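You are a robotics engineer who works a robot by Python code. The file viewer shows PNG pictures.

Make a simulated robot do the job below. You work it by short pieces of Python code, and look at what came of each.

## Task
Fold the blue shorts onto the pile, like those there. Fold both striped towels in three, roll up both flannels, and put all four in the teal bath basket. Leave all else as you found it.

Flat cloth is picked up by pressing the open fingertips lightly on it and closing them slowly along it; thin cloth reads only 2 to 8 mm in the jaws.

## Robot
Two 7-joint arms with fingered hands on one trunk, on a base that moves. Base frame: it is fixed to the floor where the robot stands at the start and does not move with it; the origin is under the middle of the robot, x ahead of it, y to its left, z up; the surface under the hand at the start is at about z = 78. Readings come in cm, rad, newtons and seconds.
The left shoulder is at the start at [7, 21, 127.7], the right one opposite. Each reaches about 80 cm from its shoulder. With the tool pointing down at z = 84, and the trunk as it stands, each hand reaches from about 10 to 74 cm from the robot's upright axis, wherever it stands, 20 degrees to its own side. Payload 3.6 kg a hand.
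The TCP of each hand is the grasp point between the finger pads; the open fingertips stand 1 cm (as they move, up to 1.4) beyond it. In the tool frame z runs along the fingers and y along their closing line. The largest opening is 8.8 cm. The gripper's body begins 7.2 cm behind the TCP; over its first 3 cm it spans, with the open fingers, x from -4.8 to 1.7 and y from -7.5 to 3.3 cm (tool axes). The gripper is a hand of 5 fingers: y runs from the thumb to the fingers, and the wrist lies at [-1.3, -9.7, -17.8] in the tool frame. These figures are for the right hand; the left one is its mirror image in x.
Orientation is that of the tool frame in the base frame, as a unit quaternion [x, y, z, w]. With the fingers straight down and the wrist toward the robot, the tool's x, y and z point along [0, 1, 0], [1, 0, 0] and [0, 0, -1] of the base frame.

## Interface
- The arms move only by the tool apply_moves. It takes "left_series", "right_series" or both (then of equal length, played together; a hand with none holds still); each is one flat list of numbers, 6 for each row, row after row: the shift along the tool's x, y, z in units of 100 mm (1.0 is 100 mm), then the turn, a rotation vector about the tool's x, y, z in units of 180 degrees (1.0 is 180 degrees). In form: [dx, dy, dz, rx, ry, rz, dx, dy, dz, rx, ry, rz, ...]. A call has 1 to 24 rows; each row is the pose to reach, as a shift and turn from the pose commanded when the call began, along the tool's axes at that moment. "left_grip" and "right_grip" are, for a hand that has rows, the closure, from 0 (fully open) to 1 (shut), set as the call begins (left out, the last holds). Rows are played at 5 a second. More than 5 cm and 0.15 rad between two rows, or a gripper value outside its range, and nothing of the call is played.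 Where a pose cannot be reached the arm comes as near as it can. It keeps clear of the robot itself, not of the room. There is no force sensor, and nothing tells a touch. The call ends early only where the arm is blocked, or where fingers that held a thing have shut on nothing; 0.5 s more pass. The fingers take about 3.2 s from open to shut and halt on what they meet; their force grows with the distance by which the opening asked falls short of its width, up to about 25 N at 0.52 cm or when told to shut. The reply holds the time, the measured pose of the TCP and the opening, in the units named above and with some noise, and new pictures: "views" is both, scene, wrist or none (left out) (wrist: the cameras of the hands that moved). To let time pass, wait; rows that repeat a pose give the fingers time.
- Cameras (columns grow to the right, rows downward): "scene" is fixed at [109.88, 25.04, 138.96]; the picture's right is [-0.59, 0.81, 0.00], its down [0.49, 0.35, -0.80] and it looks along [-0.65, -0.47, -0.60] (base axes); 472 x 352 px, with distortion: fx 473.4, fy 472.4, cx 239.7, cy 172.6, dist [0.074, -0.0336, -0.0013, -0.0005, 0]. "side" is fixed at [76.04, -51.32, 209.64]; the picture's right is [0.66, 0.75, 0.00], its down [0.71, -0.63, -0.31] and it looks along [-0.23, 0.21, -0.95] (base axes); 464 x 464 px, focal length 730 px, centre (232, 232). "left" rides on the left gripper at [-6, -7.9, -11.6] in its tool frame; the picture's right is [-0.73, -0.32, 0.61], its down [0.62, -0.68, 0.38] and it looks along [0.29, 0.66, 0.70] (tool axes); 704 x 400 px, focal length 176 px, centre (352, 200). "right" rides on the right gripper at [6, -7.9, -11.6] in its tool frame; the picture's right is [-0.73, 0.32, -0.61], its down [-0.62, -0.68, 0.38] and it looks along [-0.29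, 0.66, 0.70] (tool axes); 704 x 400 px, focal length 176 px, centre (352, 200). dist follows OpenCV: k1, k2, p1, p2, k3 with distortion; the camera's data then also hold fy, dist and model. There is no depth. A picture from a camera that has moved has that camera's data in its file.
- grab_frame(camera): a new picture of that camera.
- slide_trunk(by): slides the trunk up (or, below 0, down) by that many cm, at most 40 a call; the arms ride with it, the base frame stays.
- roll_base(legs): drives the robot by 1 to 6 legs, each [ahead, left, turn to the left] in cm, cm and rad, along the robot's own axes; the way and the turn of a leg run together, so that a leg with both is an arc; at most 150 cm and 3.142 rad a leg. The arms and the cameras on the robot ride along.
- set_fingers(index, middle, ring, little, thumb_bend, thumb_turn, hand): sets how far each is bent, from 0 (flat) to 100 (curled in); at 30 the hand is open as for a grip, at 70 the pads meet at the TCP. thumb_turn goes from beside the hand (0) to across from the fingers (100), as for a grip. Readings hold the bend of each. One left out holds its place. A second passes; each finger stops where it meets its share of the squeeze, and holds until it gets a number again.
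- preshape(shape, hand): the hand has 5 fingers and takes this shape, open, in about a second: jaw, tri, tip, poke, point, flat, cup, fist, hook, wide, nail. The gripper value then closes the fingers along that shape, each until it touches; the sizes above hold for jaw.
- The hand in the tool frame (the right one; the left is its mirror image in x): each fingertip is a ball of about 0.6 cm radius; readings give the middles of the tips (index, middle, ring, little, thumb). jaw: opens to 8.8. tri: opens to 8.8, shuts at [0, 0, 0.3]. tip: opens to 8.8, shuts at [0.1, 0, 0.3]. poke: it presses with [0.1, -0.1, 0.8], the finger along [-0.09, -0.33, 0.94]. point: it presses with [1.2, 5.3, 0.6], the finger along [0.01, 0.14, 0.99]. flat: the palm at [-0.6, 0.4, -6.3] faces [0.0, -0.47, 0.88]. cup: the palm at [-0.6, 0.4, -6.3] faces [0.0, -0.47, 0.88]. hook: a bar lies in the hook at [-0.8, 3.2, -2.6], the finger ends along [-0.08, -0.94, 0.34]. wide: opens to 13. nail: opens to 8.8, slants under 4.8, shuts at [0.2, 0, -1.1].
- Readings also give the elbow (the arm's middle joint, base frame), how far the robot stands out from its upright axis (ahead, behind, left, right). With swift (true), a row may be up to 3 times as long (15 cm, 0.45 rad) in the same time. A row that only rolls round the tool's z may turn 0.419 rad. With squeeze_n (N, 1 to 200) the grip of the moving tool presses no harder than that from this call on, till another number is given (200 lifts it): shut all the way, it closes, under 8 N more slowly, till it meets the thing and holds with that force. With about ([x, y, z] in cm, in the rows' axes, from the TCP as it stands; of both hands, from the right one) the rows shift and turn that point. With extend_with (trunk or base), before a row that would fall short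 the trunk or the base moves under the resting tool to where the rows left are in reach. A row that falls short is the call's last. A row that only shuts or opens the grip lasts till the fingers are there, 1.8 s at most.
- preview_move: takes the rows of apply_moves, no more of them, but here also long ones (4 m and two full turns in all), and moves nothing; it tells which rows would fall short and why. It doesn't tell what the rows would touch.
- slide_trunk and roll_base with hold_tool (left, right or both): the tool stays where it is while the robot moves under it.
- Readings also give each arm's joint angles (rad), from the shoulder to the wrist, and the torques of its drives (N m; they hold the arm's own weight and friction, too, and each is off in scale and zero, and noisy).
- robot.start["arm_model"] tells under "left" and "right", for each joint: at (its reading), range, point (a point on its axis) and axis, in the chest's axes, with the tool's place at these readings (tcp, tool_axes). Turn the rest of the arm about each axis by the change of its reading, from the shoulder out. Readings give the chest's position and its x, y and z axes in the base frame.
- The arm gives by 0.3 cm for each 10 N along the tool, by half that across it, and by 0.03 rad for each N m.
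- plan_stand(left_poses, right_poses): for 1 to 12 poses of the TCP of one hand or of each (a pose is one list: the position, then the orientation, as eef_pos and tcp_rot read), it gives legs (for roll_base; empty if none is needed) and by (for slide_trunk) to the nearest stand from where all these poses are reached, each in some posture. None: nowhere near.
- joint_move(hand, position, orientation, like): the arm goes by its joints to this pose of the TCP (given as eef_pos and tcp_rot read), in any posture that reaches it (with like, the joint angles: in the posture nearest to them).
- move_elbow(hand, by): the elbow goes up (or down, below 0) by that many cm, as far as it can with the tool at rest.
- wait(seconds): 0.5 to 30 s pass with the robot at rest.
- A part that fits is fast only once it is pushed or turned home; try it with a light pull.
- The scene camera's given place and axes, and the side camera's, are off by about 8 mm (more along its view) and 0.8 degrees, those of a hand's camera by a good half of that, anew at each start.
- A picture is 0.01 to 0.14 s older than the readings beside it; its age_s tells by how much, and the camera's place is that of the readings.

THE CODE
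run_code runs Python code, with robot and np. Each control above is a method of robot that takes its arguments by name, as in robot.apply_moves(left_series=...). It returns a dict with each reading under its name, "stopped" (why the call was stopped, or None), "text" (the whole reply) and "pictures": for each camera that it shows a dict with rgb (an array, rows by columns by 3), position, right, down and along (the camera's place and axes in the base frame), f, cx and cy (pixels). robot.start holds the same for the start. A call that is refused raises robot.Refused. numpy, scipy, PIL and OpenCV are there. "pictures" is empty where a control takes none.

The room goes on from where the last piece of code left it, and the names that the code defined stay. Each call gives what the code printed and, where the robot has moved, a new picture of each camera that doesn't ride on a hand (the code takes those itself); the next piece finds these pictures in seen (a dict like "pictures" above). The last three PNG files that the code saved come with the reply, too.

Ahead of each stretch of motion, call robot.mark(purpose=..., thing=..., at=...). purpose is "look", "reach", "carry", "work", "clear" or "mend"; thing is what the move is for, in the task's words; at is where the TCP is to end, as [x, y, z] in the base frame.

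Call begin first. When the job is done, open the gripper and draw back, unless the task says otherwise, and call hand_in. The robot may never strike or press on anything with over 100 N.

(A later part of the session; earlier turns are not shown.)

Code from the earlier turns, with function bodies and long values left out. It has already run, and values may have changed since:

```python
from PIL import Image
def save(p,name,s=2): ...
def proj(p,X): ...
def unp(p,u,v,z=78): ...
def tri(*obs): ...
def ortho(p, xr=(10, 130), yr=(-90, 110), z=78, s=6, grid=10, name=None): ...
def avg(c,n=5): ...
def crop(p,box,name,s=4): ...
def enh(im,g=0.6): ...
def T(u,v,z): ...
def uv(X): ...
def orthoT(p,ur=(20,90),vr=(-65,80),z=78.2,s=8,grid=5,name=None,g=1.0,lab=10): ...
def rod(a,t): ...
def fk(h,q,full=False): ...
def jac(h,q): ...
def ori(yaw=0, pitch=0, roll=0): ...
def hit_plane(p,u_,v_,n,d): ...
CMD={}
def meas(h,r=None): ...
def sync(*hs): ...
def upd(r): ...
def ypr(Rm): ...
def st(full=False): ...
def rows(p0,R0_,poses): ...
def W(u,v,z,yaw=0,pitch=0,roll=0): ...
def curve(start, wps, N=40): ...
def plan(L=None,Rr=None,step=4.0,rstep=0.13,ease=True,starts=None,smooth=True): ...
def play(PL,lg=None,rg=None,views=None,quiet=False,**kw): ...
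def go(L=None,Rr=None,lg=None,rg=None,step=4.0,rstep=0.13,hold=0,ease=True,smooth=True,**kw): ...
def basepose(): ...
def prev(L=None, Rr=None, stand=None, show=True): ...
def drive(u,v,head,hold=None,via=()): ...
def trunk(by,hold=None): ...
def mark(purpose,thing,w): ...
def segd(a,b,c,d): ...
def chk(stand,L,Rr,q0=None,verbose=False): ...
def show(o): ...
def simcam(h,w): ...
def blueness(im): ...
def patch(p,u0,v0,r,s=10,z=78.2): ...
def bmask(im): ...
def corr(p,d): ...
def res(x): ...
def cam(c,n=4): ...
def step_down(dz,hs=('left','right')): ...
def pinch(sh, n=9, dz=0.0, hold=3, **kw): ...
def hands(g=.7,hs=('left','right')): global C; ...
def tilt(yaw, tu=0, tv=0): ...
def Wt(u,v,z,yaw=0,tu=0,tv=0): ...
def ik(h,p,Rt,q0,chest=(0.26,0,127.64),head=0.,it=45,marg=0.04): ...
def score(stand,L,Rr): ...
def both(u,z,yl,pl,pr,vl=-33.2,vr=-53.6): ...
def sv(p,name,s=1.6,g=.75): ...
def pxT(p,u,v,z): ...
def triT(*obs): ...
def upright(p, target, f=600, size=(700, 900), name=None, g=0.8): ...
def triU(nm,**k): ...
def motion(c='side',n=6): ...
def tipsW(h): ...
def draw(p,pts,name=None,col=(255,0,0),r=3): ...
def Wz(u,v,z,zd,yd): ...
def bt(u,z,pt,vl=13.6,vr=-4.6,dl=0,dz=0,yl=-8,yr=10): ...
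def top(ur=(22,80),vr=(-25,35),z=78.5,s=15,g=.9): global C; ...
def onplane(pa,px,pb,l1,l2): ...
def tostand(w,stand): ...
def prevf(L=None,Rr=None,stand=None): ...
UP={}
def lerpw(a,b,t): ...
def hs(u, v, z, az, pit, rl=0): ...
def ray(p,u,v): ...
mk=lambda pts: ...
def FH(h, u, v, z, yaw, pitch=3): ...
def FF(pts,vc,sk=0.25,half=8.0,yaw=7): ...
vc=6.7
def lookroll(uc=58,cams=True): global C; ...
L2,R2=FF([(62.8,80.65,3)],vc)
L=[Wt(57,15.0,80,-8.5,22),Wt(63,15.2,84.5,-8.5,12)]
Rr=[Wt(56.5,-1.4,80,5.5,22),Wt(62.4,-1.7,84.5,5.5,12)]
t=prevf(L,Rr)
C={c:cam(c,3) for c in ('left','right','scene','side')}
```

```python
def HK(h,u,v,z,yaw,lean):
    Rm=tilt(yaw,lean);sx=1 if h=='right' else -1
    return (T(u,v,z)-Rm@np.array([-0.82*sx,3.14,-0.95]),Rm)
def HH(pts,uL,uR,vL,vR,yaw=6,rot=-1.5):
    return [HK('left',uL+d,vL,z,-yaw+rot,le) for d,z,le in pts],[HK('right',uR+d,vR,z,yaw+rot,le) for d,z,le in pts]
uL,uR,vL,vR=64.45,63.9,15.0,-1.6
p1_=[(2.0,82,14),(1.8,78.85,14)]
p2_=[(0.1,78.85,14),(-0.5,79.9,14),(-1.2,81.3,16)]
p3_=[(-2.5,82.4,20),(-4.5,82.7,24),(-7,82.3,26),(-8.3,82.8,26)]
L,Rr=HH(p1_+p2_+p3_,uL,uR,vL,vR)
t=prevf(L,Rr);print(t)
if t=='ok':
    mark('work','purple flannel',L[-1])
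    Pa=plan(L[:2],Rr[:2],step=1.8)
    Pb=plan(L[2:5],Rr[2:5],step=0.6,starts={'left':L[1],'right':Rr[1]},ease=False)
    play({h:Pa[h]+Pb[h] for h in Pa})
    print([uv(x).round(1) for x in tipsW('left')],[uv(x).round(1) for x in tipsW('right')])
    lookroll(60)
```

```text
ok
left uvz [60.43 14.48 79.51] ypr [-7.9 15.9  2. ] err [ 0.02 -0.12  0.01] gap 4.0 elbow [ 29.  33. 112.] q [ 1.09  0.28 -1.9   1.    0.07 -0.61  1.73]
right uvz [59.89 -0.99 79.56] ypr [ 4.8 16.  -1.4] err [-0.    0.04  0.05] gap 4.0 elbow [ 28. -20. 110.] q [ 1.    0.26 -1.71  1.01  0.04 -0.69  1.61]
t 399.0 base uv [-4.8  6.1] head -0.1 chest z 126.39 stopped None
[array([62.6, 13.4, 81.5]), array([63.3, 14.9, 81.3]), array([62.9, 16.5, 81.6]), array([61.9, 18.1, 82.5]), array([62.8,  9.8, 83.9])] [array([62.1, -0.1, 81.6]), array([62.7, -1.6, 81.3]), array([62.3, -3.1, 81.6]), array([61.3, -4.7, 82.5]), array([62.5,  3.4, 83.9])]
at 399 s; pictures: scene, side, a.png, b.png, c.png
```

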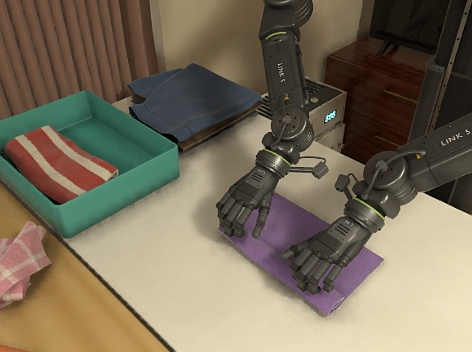

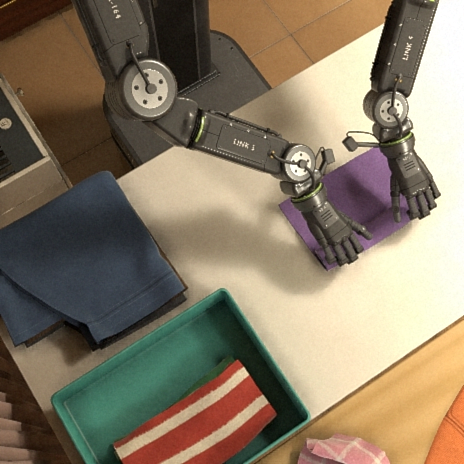

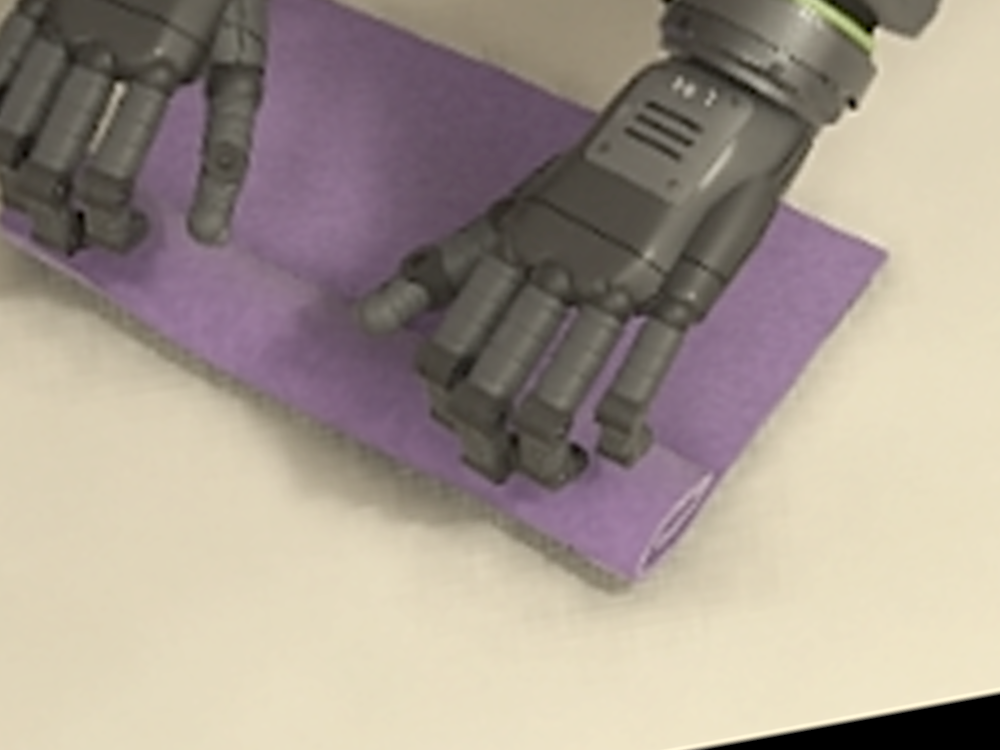

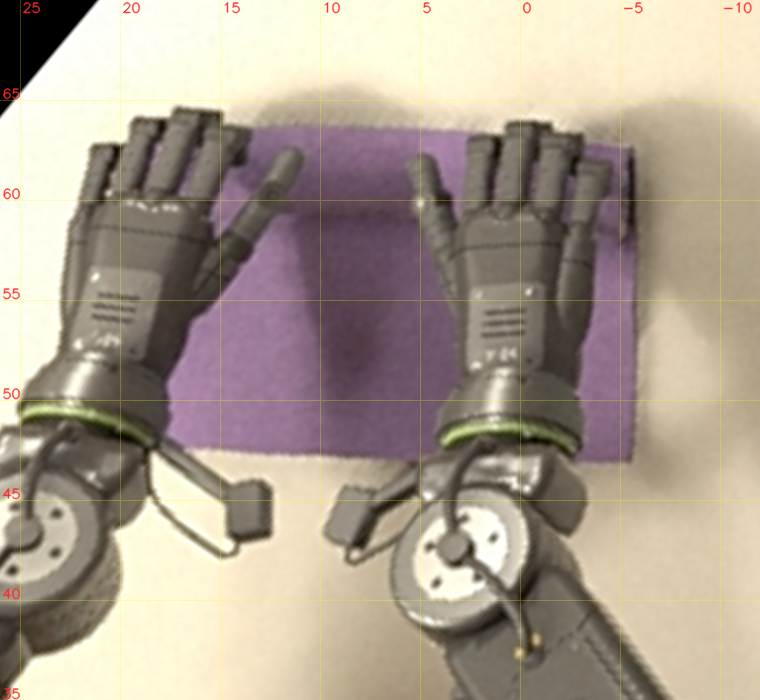

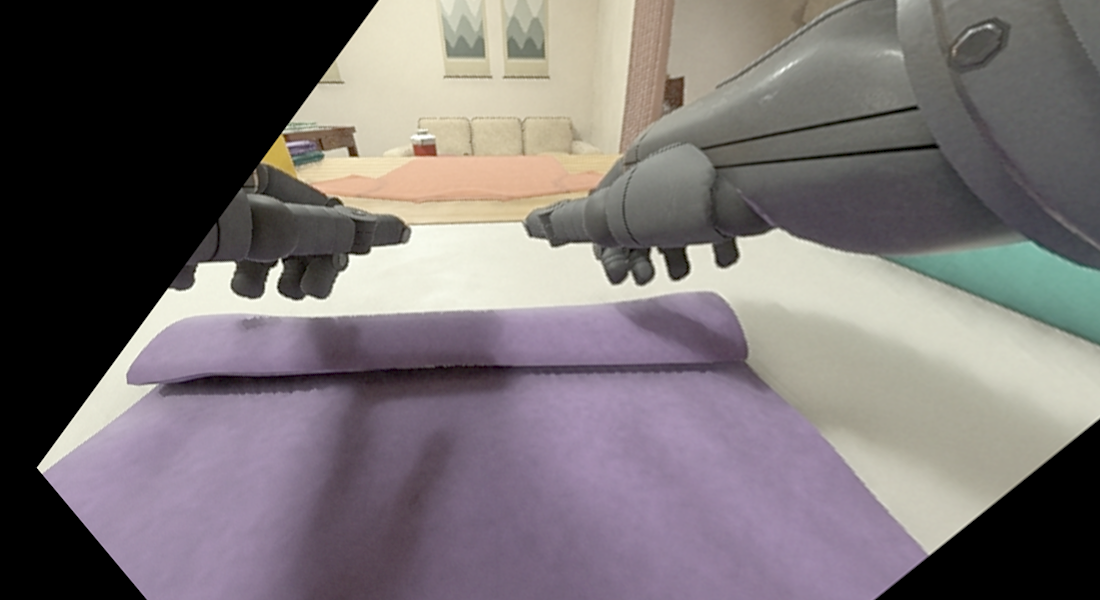

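```python
vl,vr=15.8,-2.3
L=[Wt(61.5,15.6,85,-9,6)];Rr=[Wt(60.7,-2.1,85,6,6)]
t=prevf(L,Rr);print(t)
mark('mend','purple flannel',L[-1])
go(L,Rr,step=2.2,quiet=True)
upd(robot.preshape(shape='jaw',hand='left'));upd(robot.preshape(shape='jaw',hand='right'))
st(True)
C={c:cam(c,4) for c in ('left','right','scene','side')}
a=orthoT(C['left'],(54,68),(8,22),z=79.5,s=35,name=None,g=.7);b=orthoT(C['right'],(54,68),(-8,6),z=79.5,s=35,name=None,g=.7)
Image.fromarray(np.hstack([a,b])).save('a.png')
orthoT(C['scene'],(44,70),(-10,24),z=79.0,s=28,name='b.png',g=.8)
orthoT(C['side'],(44,70),(-10,24),z=79.3,s=28,name='c.png',g=.8)
for le in (-5,-2,0): print(le,prevf([Wt(63,vl,79.5,-9,le)],[Wt(62.3,vr,79.5,6,le)])[:150])
```

```text
ok
left uvz [61.5  15.49 85.06] ypr [-8.9  5.9  0.8] err [-0.   -0.11  0.06] gap 8.3 elbow [ 31.  34. 118.] q [ 1.32  0.33 -2.    1.09  0.66 -0.58  1.34]
   bend [30.0, 30.0, 30.0, 30.0, 34.0, 97.0] tips [[-0.55, 4.85, 0.22], [0.91, 5.04, 0.3], [2.28, 5.02, 0.01], [3.53, 4.8, -1.63], [-0.07, -4.97, 0.11]] tau [15.83, -0.22, 5.05, -0.61, -0.33, 0.11, 0.15]
right uvz [60.71 -2.07 85.04] ypr [ 6.   6.1 -0.5] err [0.01 0.03 0.04] gap 8.08 elbow [ 30. -22. 115.] q [ 1.19  0.33 -1.77  1.12  0.55 -0.72  1.27]
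   bend [33.0, 31.0, 32.0, 32.0, 33.0, 90.0] tips [[0.53, 4.75, 0.35], [-0.93, 4.85, 0.29], [-2.3, 4.84, 0.04], [-3.67, 4.72, -1.55], [0.66, -4.6, 0.3]] tau [15.22, 0.8, 4.75, 1.27, -0.33, 0.04, -0.1]
t 402.1 base uv [-4.8  6.1] head -0.1 chest z 126.28 stopped None
-5 [2 rows] left hand would fall short: row 2 (row 2: the arm is stretched; short by 0.4 cm and 0.017 rad; the last pose is in reach with the trunk moved
-2 ok
0 ok
at 402 s; pictures: scene, side, a.png, b.png, c.png
```

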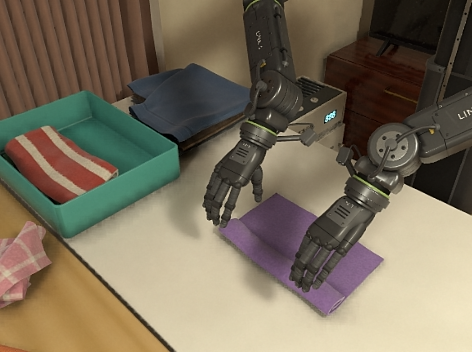

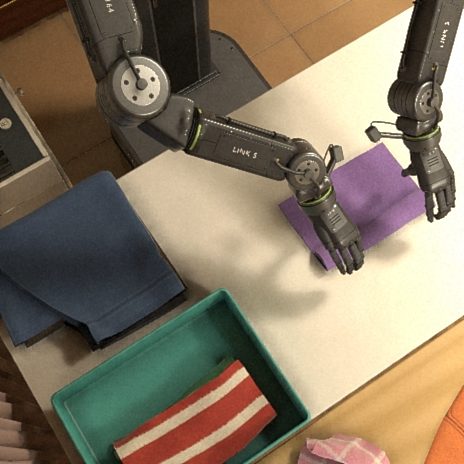

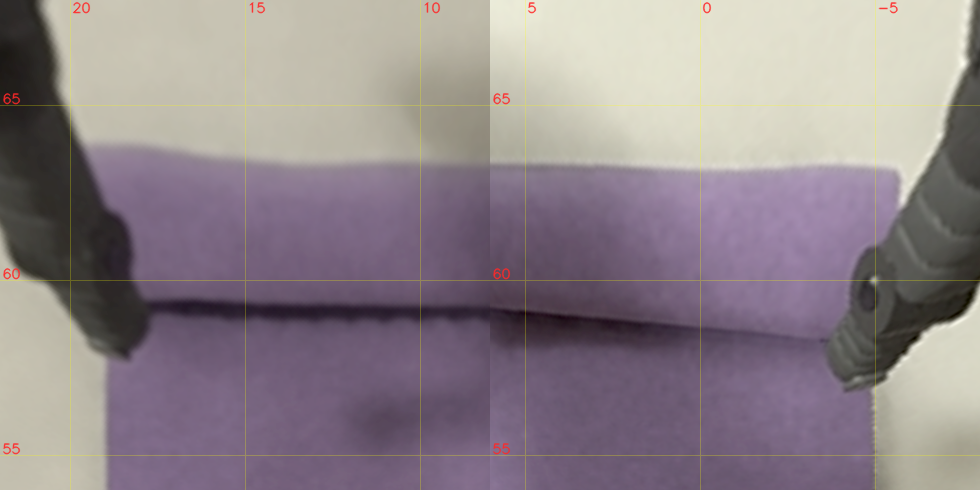

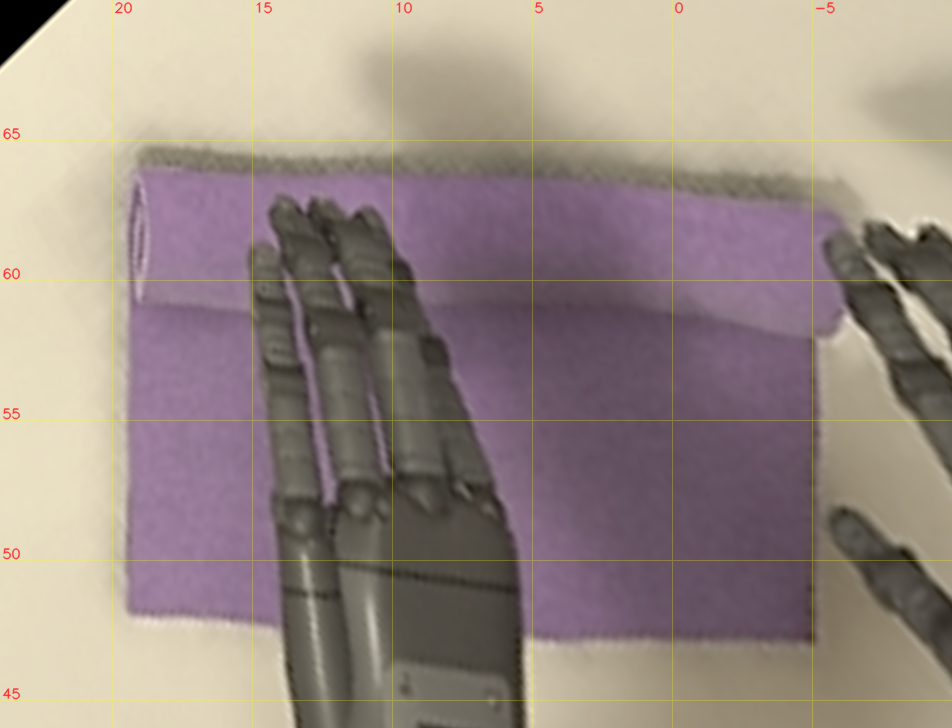

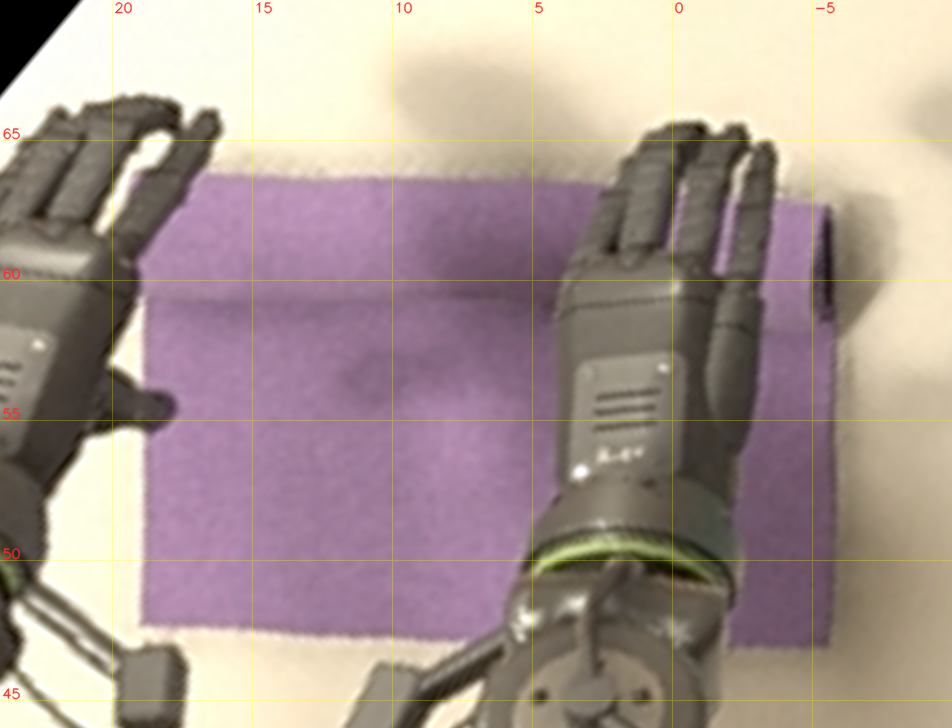

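```python
def THP(u,v,z,yaw,lean,ty):
    Rm=tilt(yaw,lean);return (T(u,v,z)-Rm@np.array([0,ty,0.3]),Rm)
def TT(pts,uL,uR,vL,vR,yl=-9,yr=6):
    return [THP(uL+d,vL,z,yl,le,ty) for d,z,le,ty in pts],[THP(uR+d,vR,z,yr,le,ty) for d,z,le,ty in pts]
vL,vR=15.9,-2.3
ufL,ufR=63.8,63.0
L,Rr=TT([(-2.4,82,-1,-1.95),(-2.4,79.4,-2,-1.95)],ufL,ufR,vL,vR)
Lc,Rc=TT([(-2.4,79.4,0,-1.8),(-2.4,79.4,3,-1.55),(-2.4,79.42,7,-1.3),(-2.4,79.45,11,-1.1),(-2.4,79.5,14,-1.0),(-2.4,79.5,14,-1.0),(-2.4,79.5,14,-1.0)],ufL,ufR,vL,vR)
t=prevf(L+Lc[:5],Rr+Rc[:5]);print(t)
if t=='ok':
    mark('work','purple flannel',L[-1])
    P0=plan(L[:1],Rr[:1],step=0.45,ease=False);P1=plan(L[1:],Rr[1:],step=0.9,starts={'left':L[0],'right':Rr[0]})
    print(len(P0['left']),len(P1['left']))
    play({h:P0[h]+P1[h] for h in P0},0.72,0.72)
    play({'left':Lc,'right':Rc},1.0,1.0,quiet=True)
    st(True)
    lookroll(60)
```

```text
ok
8 4
left uvz [63.51 15.46 79.68] ypr [-9.2 -1.9 -0.7] err [ 0.17 -0.13  0.05] gap 2.35 elbow [ 30.  24. 112.] q [ 1.12  0.   -1.88  0.31  1.49 -0.45  0.36]
right uvz [62.7  -2.07 79.68] ypr [ 6.3 -1.9  0.2] err [0.15 0.03 0.05] gap 2.38 elbow [ 29. -13. 112.] q [ 1.1   0.04 -1.71  0.46  1.07 -0.53  0.66]
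t 405.3 base uv [-4.8  6.1] head -0.1 chest z 126.34 stopped None
left uvz [62.32 15.59 80.05] ypr [-9.1 13.9  2. ] err [ 0.03 -0.15  0.02] gap 0.0 elbow [ 30.  32. 113.] q [ 1.16  0.25 -2.01  0.9   0.23 -0.49  1.7 ]
   bend [71.0, 72.0, 72.0, 72.0, 70.0, 100.0] tips [[-0.65, 0.07, 0.23], [1.08, -0.1, 0.27], [2.31, -0.15, 0.05], [3.47, -0.03, -0.94], [0.12, 0.7, 0.02]] tau [14.37, -0.48, 4.06, -0.6, -0.35, -0.05, 0.13]
right uvz [61.53 -2.2  80.12] ypr [ 6.2 13.5 -1.4] err [ 0.04 -0.    0.09] gap 0.0 elbow [ 29. -20. 111.] q [ 1.07  0.25 -1.79  0.93  0.21 -0.59  1.53]
   bend [68.0, 71.0, 72.0, 72.0, 70.0, 100.0] tips [[0.57, 0.27, 0.39], [-0.9, 0.15, 0.41], [-2.27, -0.1, -0.04], [-3.63, 0.06, -1.08], [0.22, -0.72, 0.35]] tau [13.51, 0.97, 3.41, 1.15, -0.16, -0.2, -0.1]
t 407.2 base uv [-4.8  6.1] head -0.1 chest z 126.31 stopped None
at 408 s; pictures: scene, side, a.png, b.png, c.png
```

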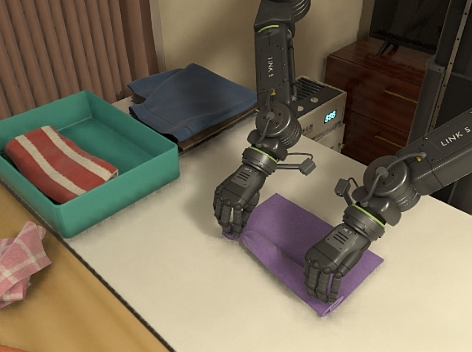

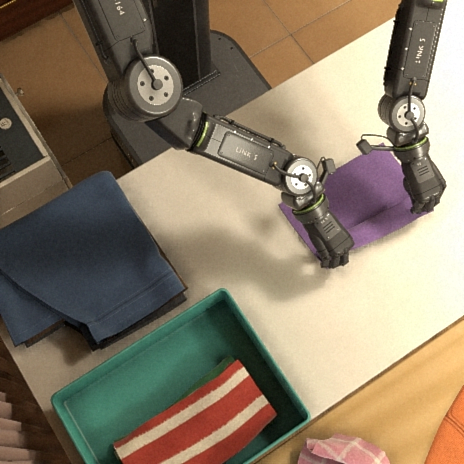

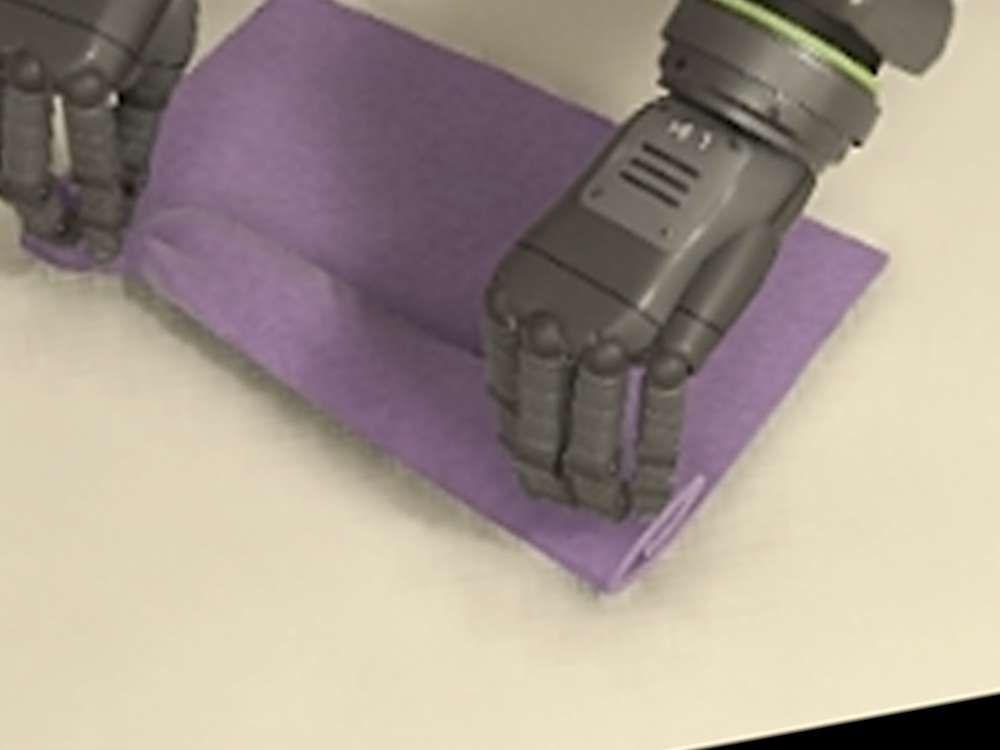

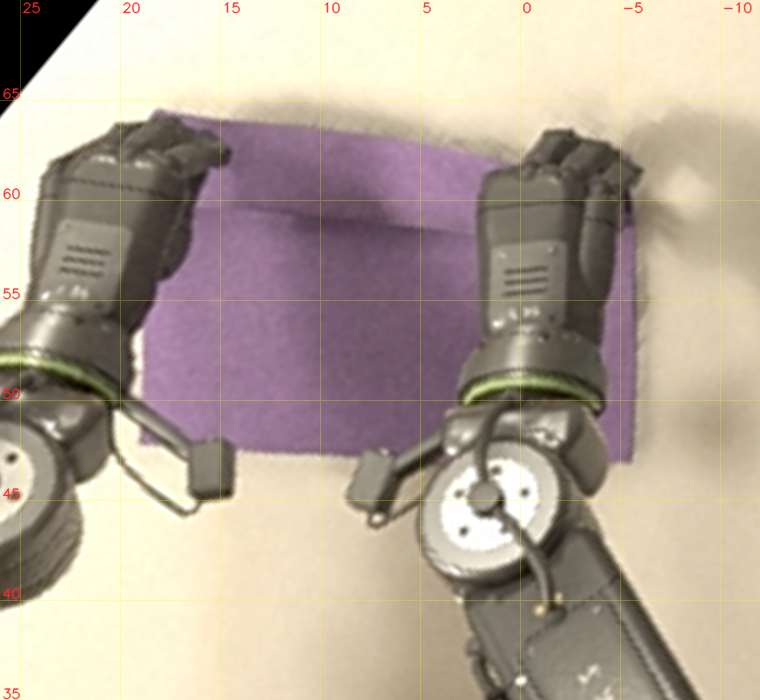

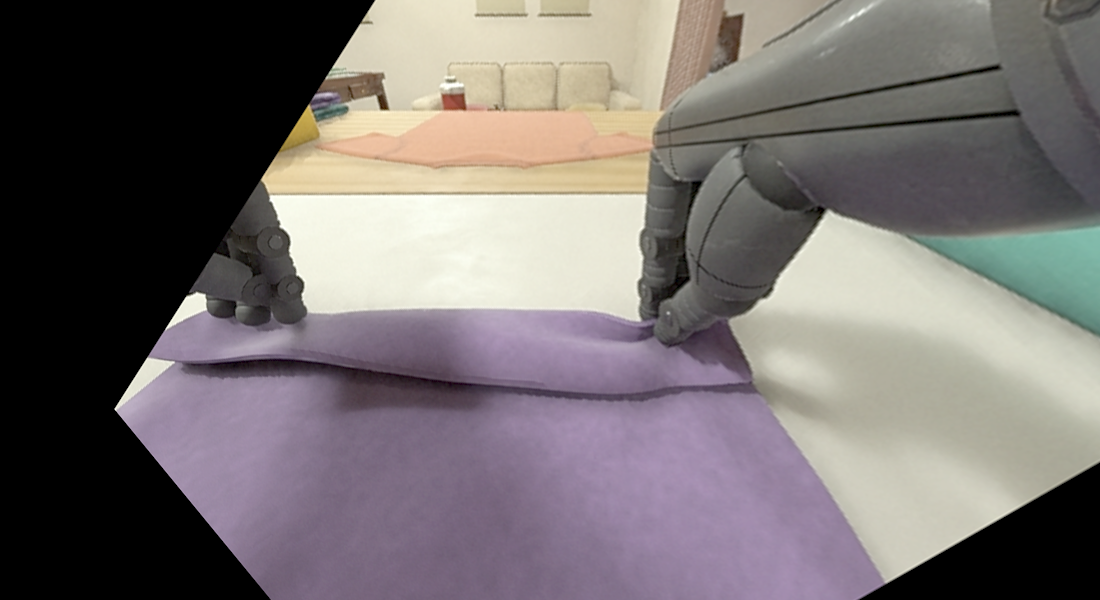

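```python
L=[THP(61.3,vL,80.6,-9,6,-1.6),THP(61.4,vL,80.6,-9,1,-2.15),THP(61.4,vL,78.9,-9,0,-2.15)]
t=prevf(L);print(t)
mark('mend','purple flannel',L[-1])
P0=plan(L[:2],None,step=0.45,ease=False);P1=plan(L[2:],None,step=0.7,starts={'left':L[1]})
play({h:P0[h]+P1[h] for h in P0},0.67)
pinch({'left':-1.2},n=7,hold=2,quiet=True)
st(True)
lookroll(60)
```

```text
ok
left uvz [63.7  15.38 79.57] ypr [-9.2  0.3 -0.1] err [ 0.18 -0.19  0.37] gap 3.02 elbow [ 30.  25. 112.] q [ 1.14  0.02 -2.    0.38  1.45 -0.39  0.52]
right uvz [61.47 -2.24 80.16] ypr [ 6.2 13.6 -1.5] err [-0.02 -0.04  0.13] gap 0.0 elbow [ 29. -20. 111.] q [ 1.07  0.25 -1.79  0.93  0.2  -0.59  1.53]
t 411.9 base uv [-4.8  6.1] head 0.0 chest z 126.33 stopped None
left uvz [62.57 15.55 79.46] ypr [-9.2  0.1 -0.2] err [ 0.23 -0.21  0.26] gap 0.0 elbow [ 31.  28. 114.] q [ 1.2   0.11 -2.1   0.6   1.26 -0.39  0.83]
   bend [72.0, 72.0, 72.0, 72.0, 75.0, 100.0] tips [[-0.52, -0.28, 0.26], [1.01, -0.06, 0.32], [2.27, -0.04, 0.09], [3.6, 0.04, -1.1], [0.1, 0.25, -0.14]] tau [12.05, 0.4, 1.76, -1.12, -0.19, -0.5, 0.06]
right uvz [61.49 -2.23 80.15] ypr [ 6.2 13.6 -1.5] err [-0.   -0.03  0.12] gap 0.0 elbow [ 29. -20. 111.] q [ 1.07  0.25 -1.79  0.93  0.21 -0.59  1.53]
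   bend [68.0, 71.0, 72.0, 72.0, 70.0, 100.0] tips [[0.69, 0.41, 0.38], [-0.9, 0.25, 0.46], [-2.27, -0.1, -0.04], [-3.63, 0.06, -1.08], [0.22, -0.72, 0.35]] tau [12.64, 0.63, 3.08, 1.17, -0.13, -0.2, -0.04]
t 414.3 base uv [-4.8  6.1] head -0.1 chest z 126.31 stopped None
at 415 s; pictures: scene, side, a.png, b.png, c.png
```

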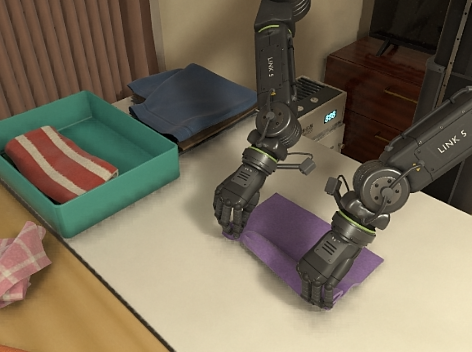

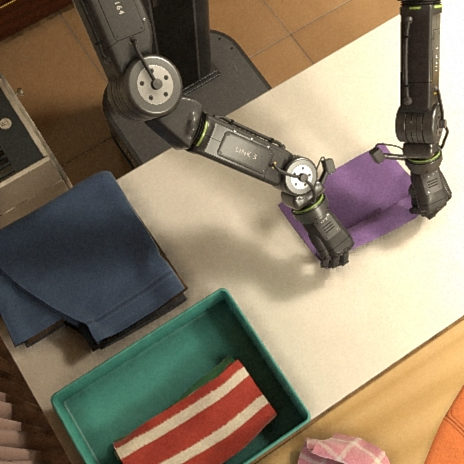

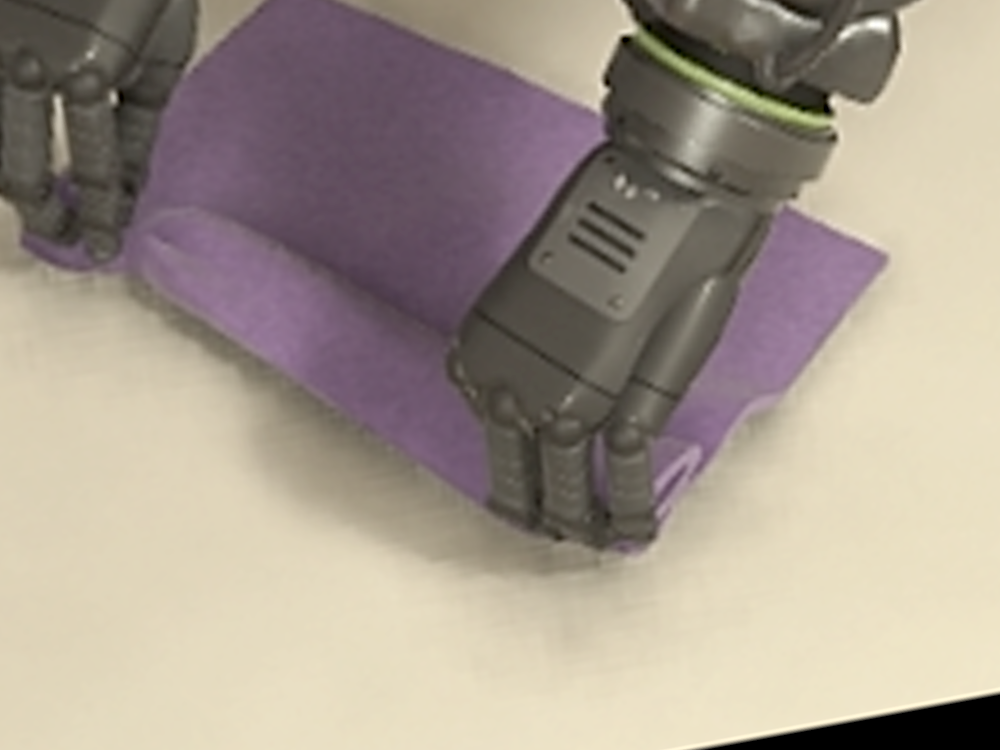

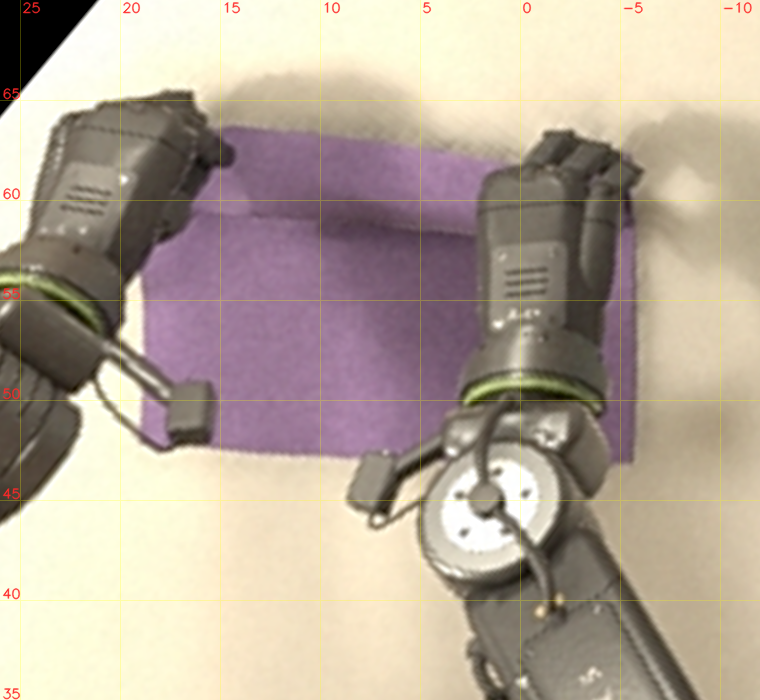

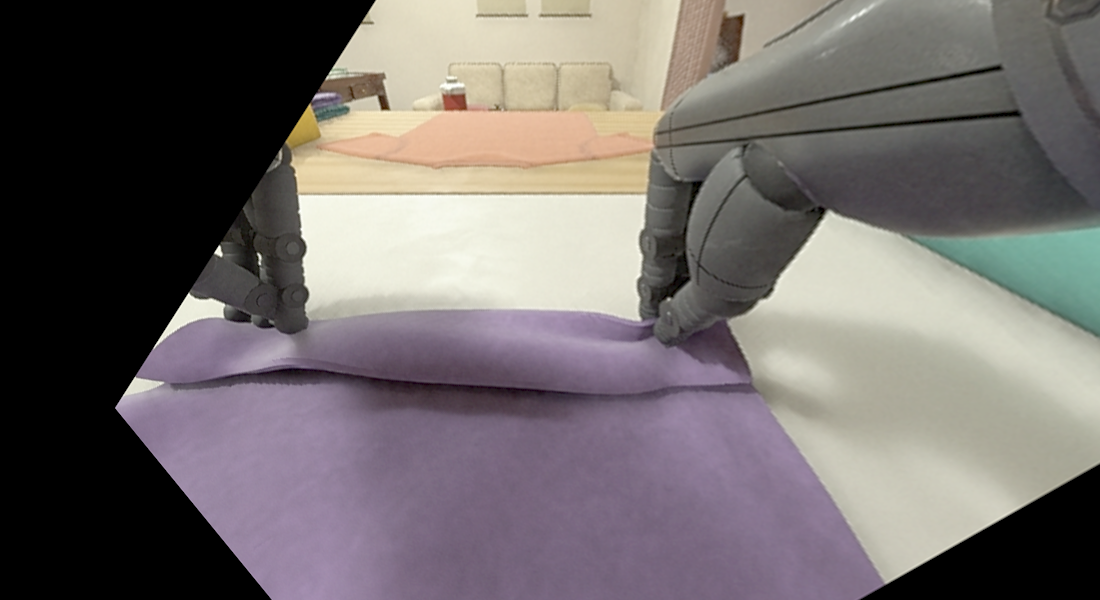

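```python
mark('mend','purple flannel',CMD['left'])
L=[THP(61.2,vL,81,-9,0,-1.4)]
P0=plan(L,None,step=0.5,ease=False)
play(P0,0.66,quiet=True)
keep=dict(CMD)
trunk(-6,hold='both')
print({h:uv(CMD[h][0]-keep[h][0]).round(2) for h in keep})
CMD.update(keep)
C={c:cam(c,4) for c in ('left','scene')}
orthoT(C['left'],(54,68),(8,22),z=79.3,s=50,name='a.png',g=.7)
UP['scene']=upright(C['scene'],T(60,12,80),f=2600,size=(1000,750),name='b.png')
st(True)
```

```text
left uvz [62.51 15.58 81.38] ypr [-9.   0.  -0.2] err [0. 0. 0.] gap 3.08 elbow [ 32.  33. 114.] q [ 1.41  0.28 -2.07  1.    1.08 -0.56  1.05]
right uvz [61.51 -2.19 80.17] ypr [ 6.2 13.5 -1.4] err [0. 0. 0.] gap 0.0 elbow [ 30. -23. 109.] q [ 1.21  0.36 -1.82  1.18  0.32 -0.72  1.49]
t 418.6 base uv [-4.8  6.1] head -0.1 chest z 120.26 stopped None
{'left': array([-0.07, -0.1 ,  0.08]), 'right': array([0.01, 0.  , 0.14])}
left uvz [62.51 15.58 81.38] ypr [-9.   0.  -0.2] err [-0.07 -0.1   0.08] gap 3.08 elbow [ 32.  33. 114.] q [ 1.41  0.28 -2.07  1.    1.08 -0.56  1.05]
   bend [56.0, 57.0, 57.0, 57.0, 56.0, 100.0] tips [[-0.47, 2.05, 0.29], [0.89, 2.04, 0.33], [2.37, 2.11, -0.04], [3.56, 2.31, -1.02], [-0.02, -2.24, 0.11]] tau [16.95, 0.08, 4.96, -1.04, -0.18, 0.15, 0.1]
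right uvz [61.51 -2.19 80.17] ypr [ 6.2 13.5 -1.4] err [0.01 0.   0.14] gap 0.0 elbow [ 30. -23. 109.] q [ 1.21  0.36 -1.82  1.18  0.32 -0.72  1.49]
   bend [68.0, 71.0, 72.0, 72.0, 70.0, 100.0] tips [[0.69, 0.41, 0.38], [-0.9, 0.25, 0.46], [-2.27, -0.1, -0.04], [-3.63, 0.06, -1.08], [0.22, -0.72, 0.35]] tau [13.96, 0.92, 4.45, 1.17, -0.13, -0.15, -0.07]
t 418.6 base uv [-4.8  6.1] head -0.1 chest z 120.26 stopped None
at 419 s; pictures: scene, side, a.png, b.png
```

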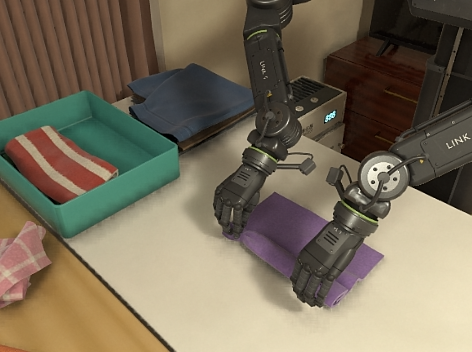

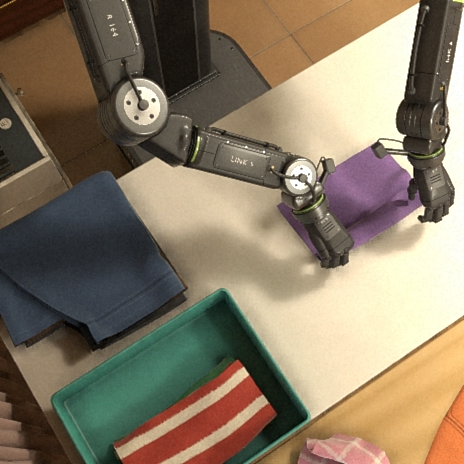

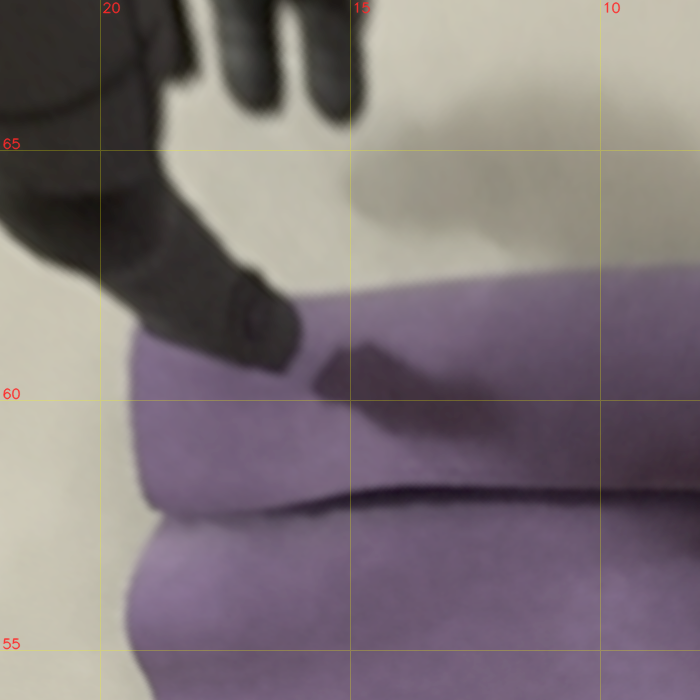

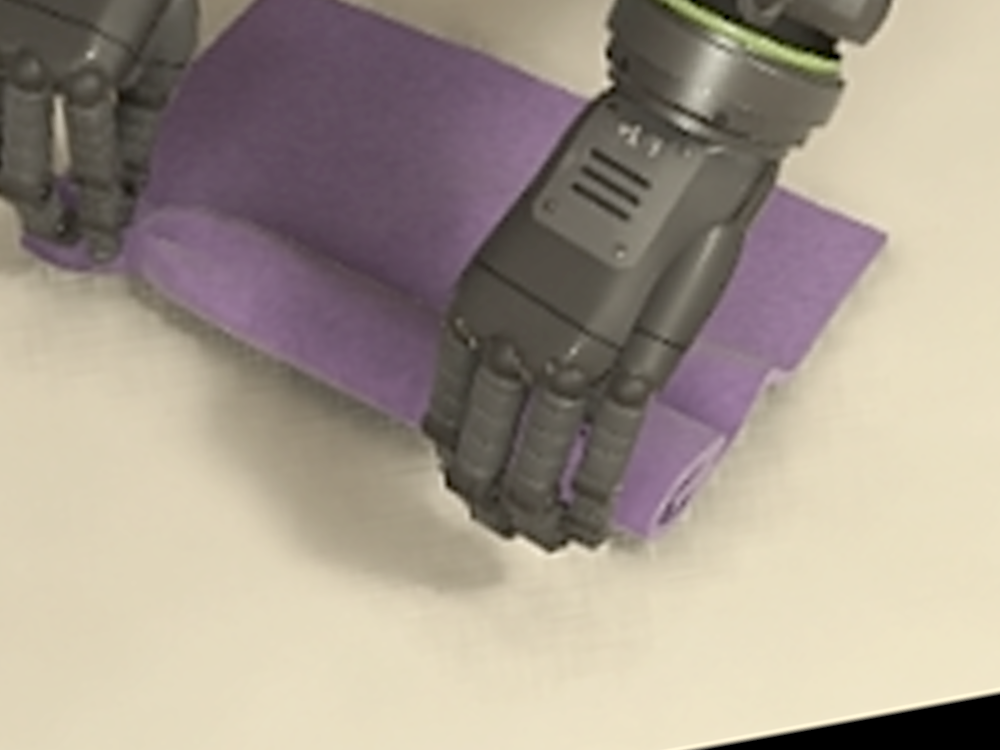

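```python
uT=58.9
L=[THP(uT+.3,vL,81,-9,-8,-2.2),THP(uT,vL,79.25,-9,-10,-2.2)]
Lc=[THP(uT,vL,79.25,-9,le,ty) for le,ty in ((-10,-2.05),(-11,-1.8),(-12,-1.55),(-12,-1.3),(-12,-1.1),(-12,-1.0),(-12,-1.0),(-12,-1.0))]
t=prevf(L+Lc[:6]);print(t)
if t=='ok':
    mark('mend','purple flannel',L[-1])
    go(L,None,step=0.9,quiet=True);print([uv(x).round(1) for x in tipsW('left')])
    play({'left':Lc},1.0,quiet=True)
    st(True)
    lookroll(60)
```

```text
ok
[array([62.9, 14.6, 78.7]), array([63.1, 16. , 78.6]), array([63.5, 17.4, 78.9]), array([64.1, 18.6, 79.8]), array([58.9, 15.8, 79.6])]
left uvz [59.86 15.57 79.56] ypr [ -9.4 -11.9  -2.2] err [-0.07 -0.18  0.22] gap 0.0 elbow [ 32.  32. 112.] q [ 1.35  0.24 -1.98  0.88  1.43 -0.69  0.68]
   bend [70.0, 70.0, 72.0, 72.0, 69.0, 100.0] tips [[-0.67, 0.33, 0.36], [0.46, 0.44, 0.43], [2.38, -0.11, 0.09], [3.48, -0.02, -0.97], [-0.17, -1.11, 0.41]] tau [14.17, 0.38, 3.59, -1.2, -0.14, 0.03, 0.05]
right uvz [61.46 -2.12 80.18] ypr [ 6.2 13.6 -1.5] err [-0.04  0.08  0.15] gap 0.0 elbow [ 30. -23. 109.] q [ 1.21  0.35 -1.82  1.18  0.32 -0.72  1.49]
   bend [68.0, 71.0, 72.0, 72.0, 70.0, 100.0] tips [[0.69, 0.41, 0.38], [-0.9, 0.25, 0.46], [-2.27, -0.1, -0.04], [-3.63, 0.06, -1.08], [0.22, -0.72, 0.35]] tau [13.35, 2.01, 3.98, 0.18, -0.21, -0.35, -0.16]
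t 422.2 base uv [-4.8  6.1] head 0.0 chest z 120.27 stopped None
at 422 s; pictures: scene, side, a.png, b.png, c.png
```

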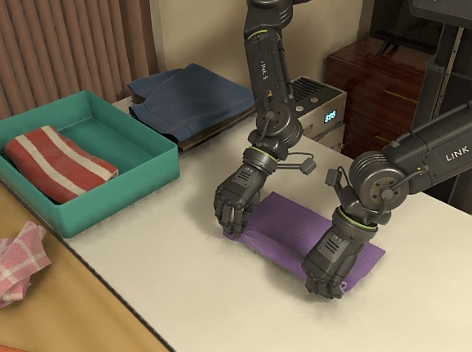

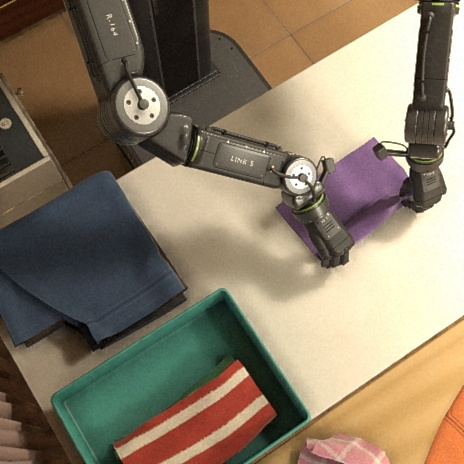

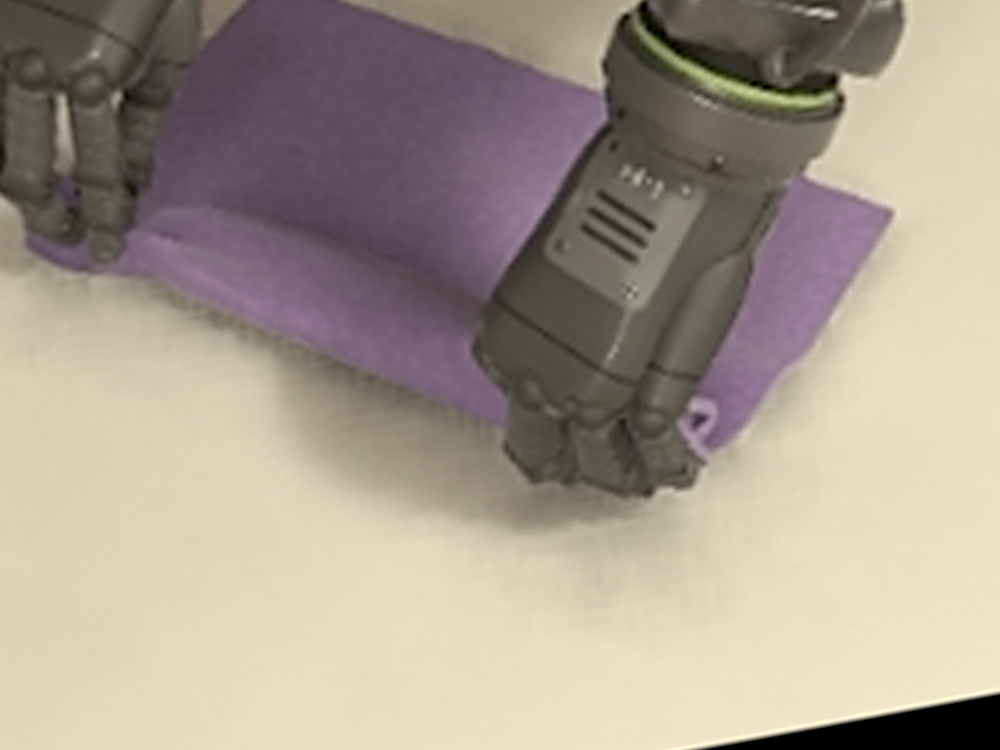

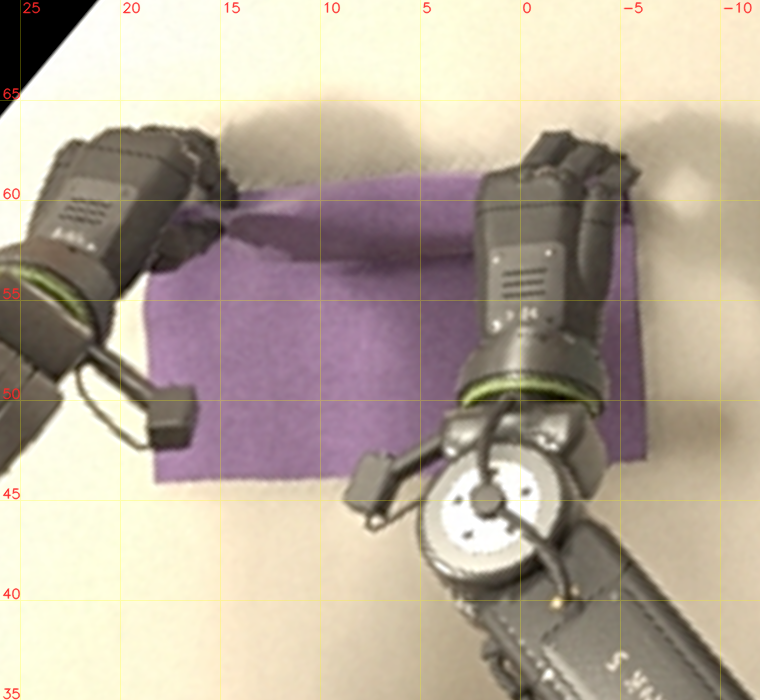

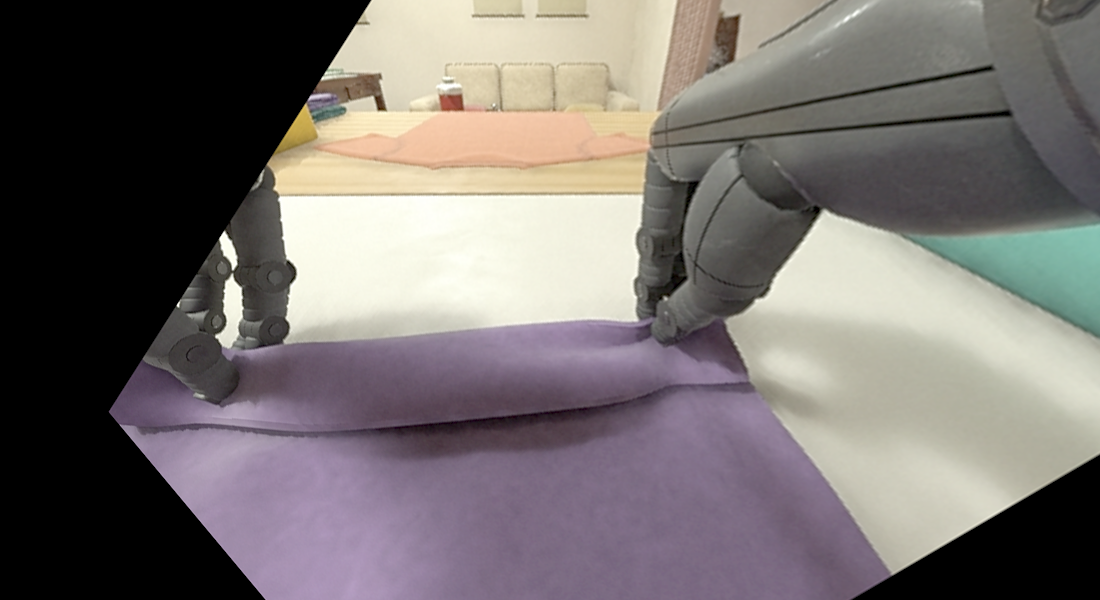

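```python
L=[Wt(59.3,15.7,81.3,-9,8),Wt(57.6,15.7,82.5,-9,32),Wt(55.8,15.7,82.1,-9,46),Wt(54.7,15.7,81.3,-9,49)]
Rr=[Wt(60.6,-2.4,81.5,6,22),Wt(58.8,-2.6,82.5,6,36),Wt(57.0,-2.7,82.1,6,46),Wt(55.9,-2.7,81.3,6,49)]
t=prevf(L,Rr);print(t)
if t=='ok':
    mark('work','purple flannel',L[-1])
    go(L,Rr,step=1.0)
    lookroll(55)
```

```text
ok
left uvz [54.59 15.52 81.38] ypr [-13.3  48.    9.8] err [-0.11 -0.18  0.08] gap 0.0 elbow [ 26.  39. 104.] q [ 1.01  0.5  -1.96  1.49 -0.72 -1.21  2.1 ]
right uvz [55.89 -2.68 81.32] ypr [ 9.  48.5 -6.9] err [-0.01  0.02  0.02] gap 0.0 elbow [ 25. -26. 103.] q [ 0.93  0.46 -1.81  1.42 -0.75 -1.16  2.07]
t 424.9 base uv [-4.8  6.1] head -0.1 chest z 120.34 stopped None
at 425 s; pictures: scene, side, a.png, b.png, c.png
```

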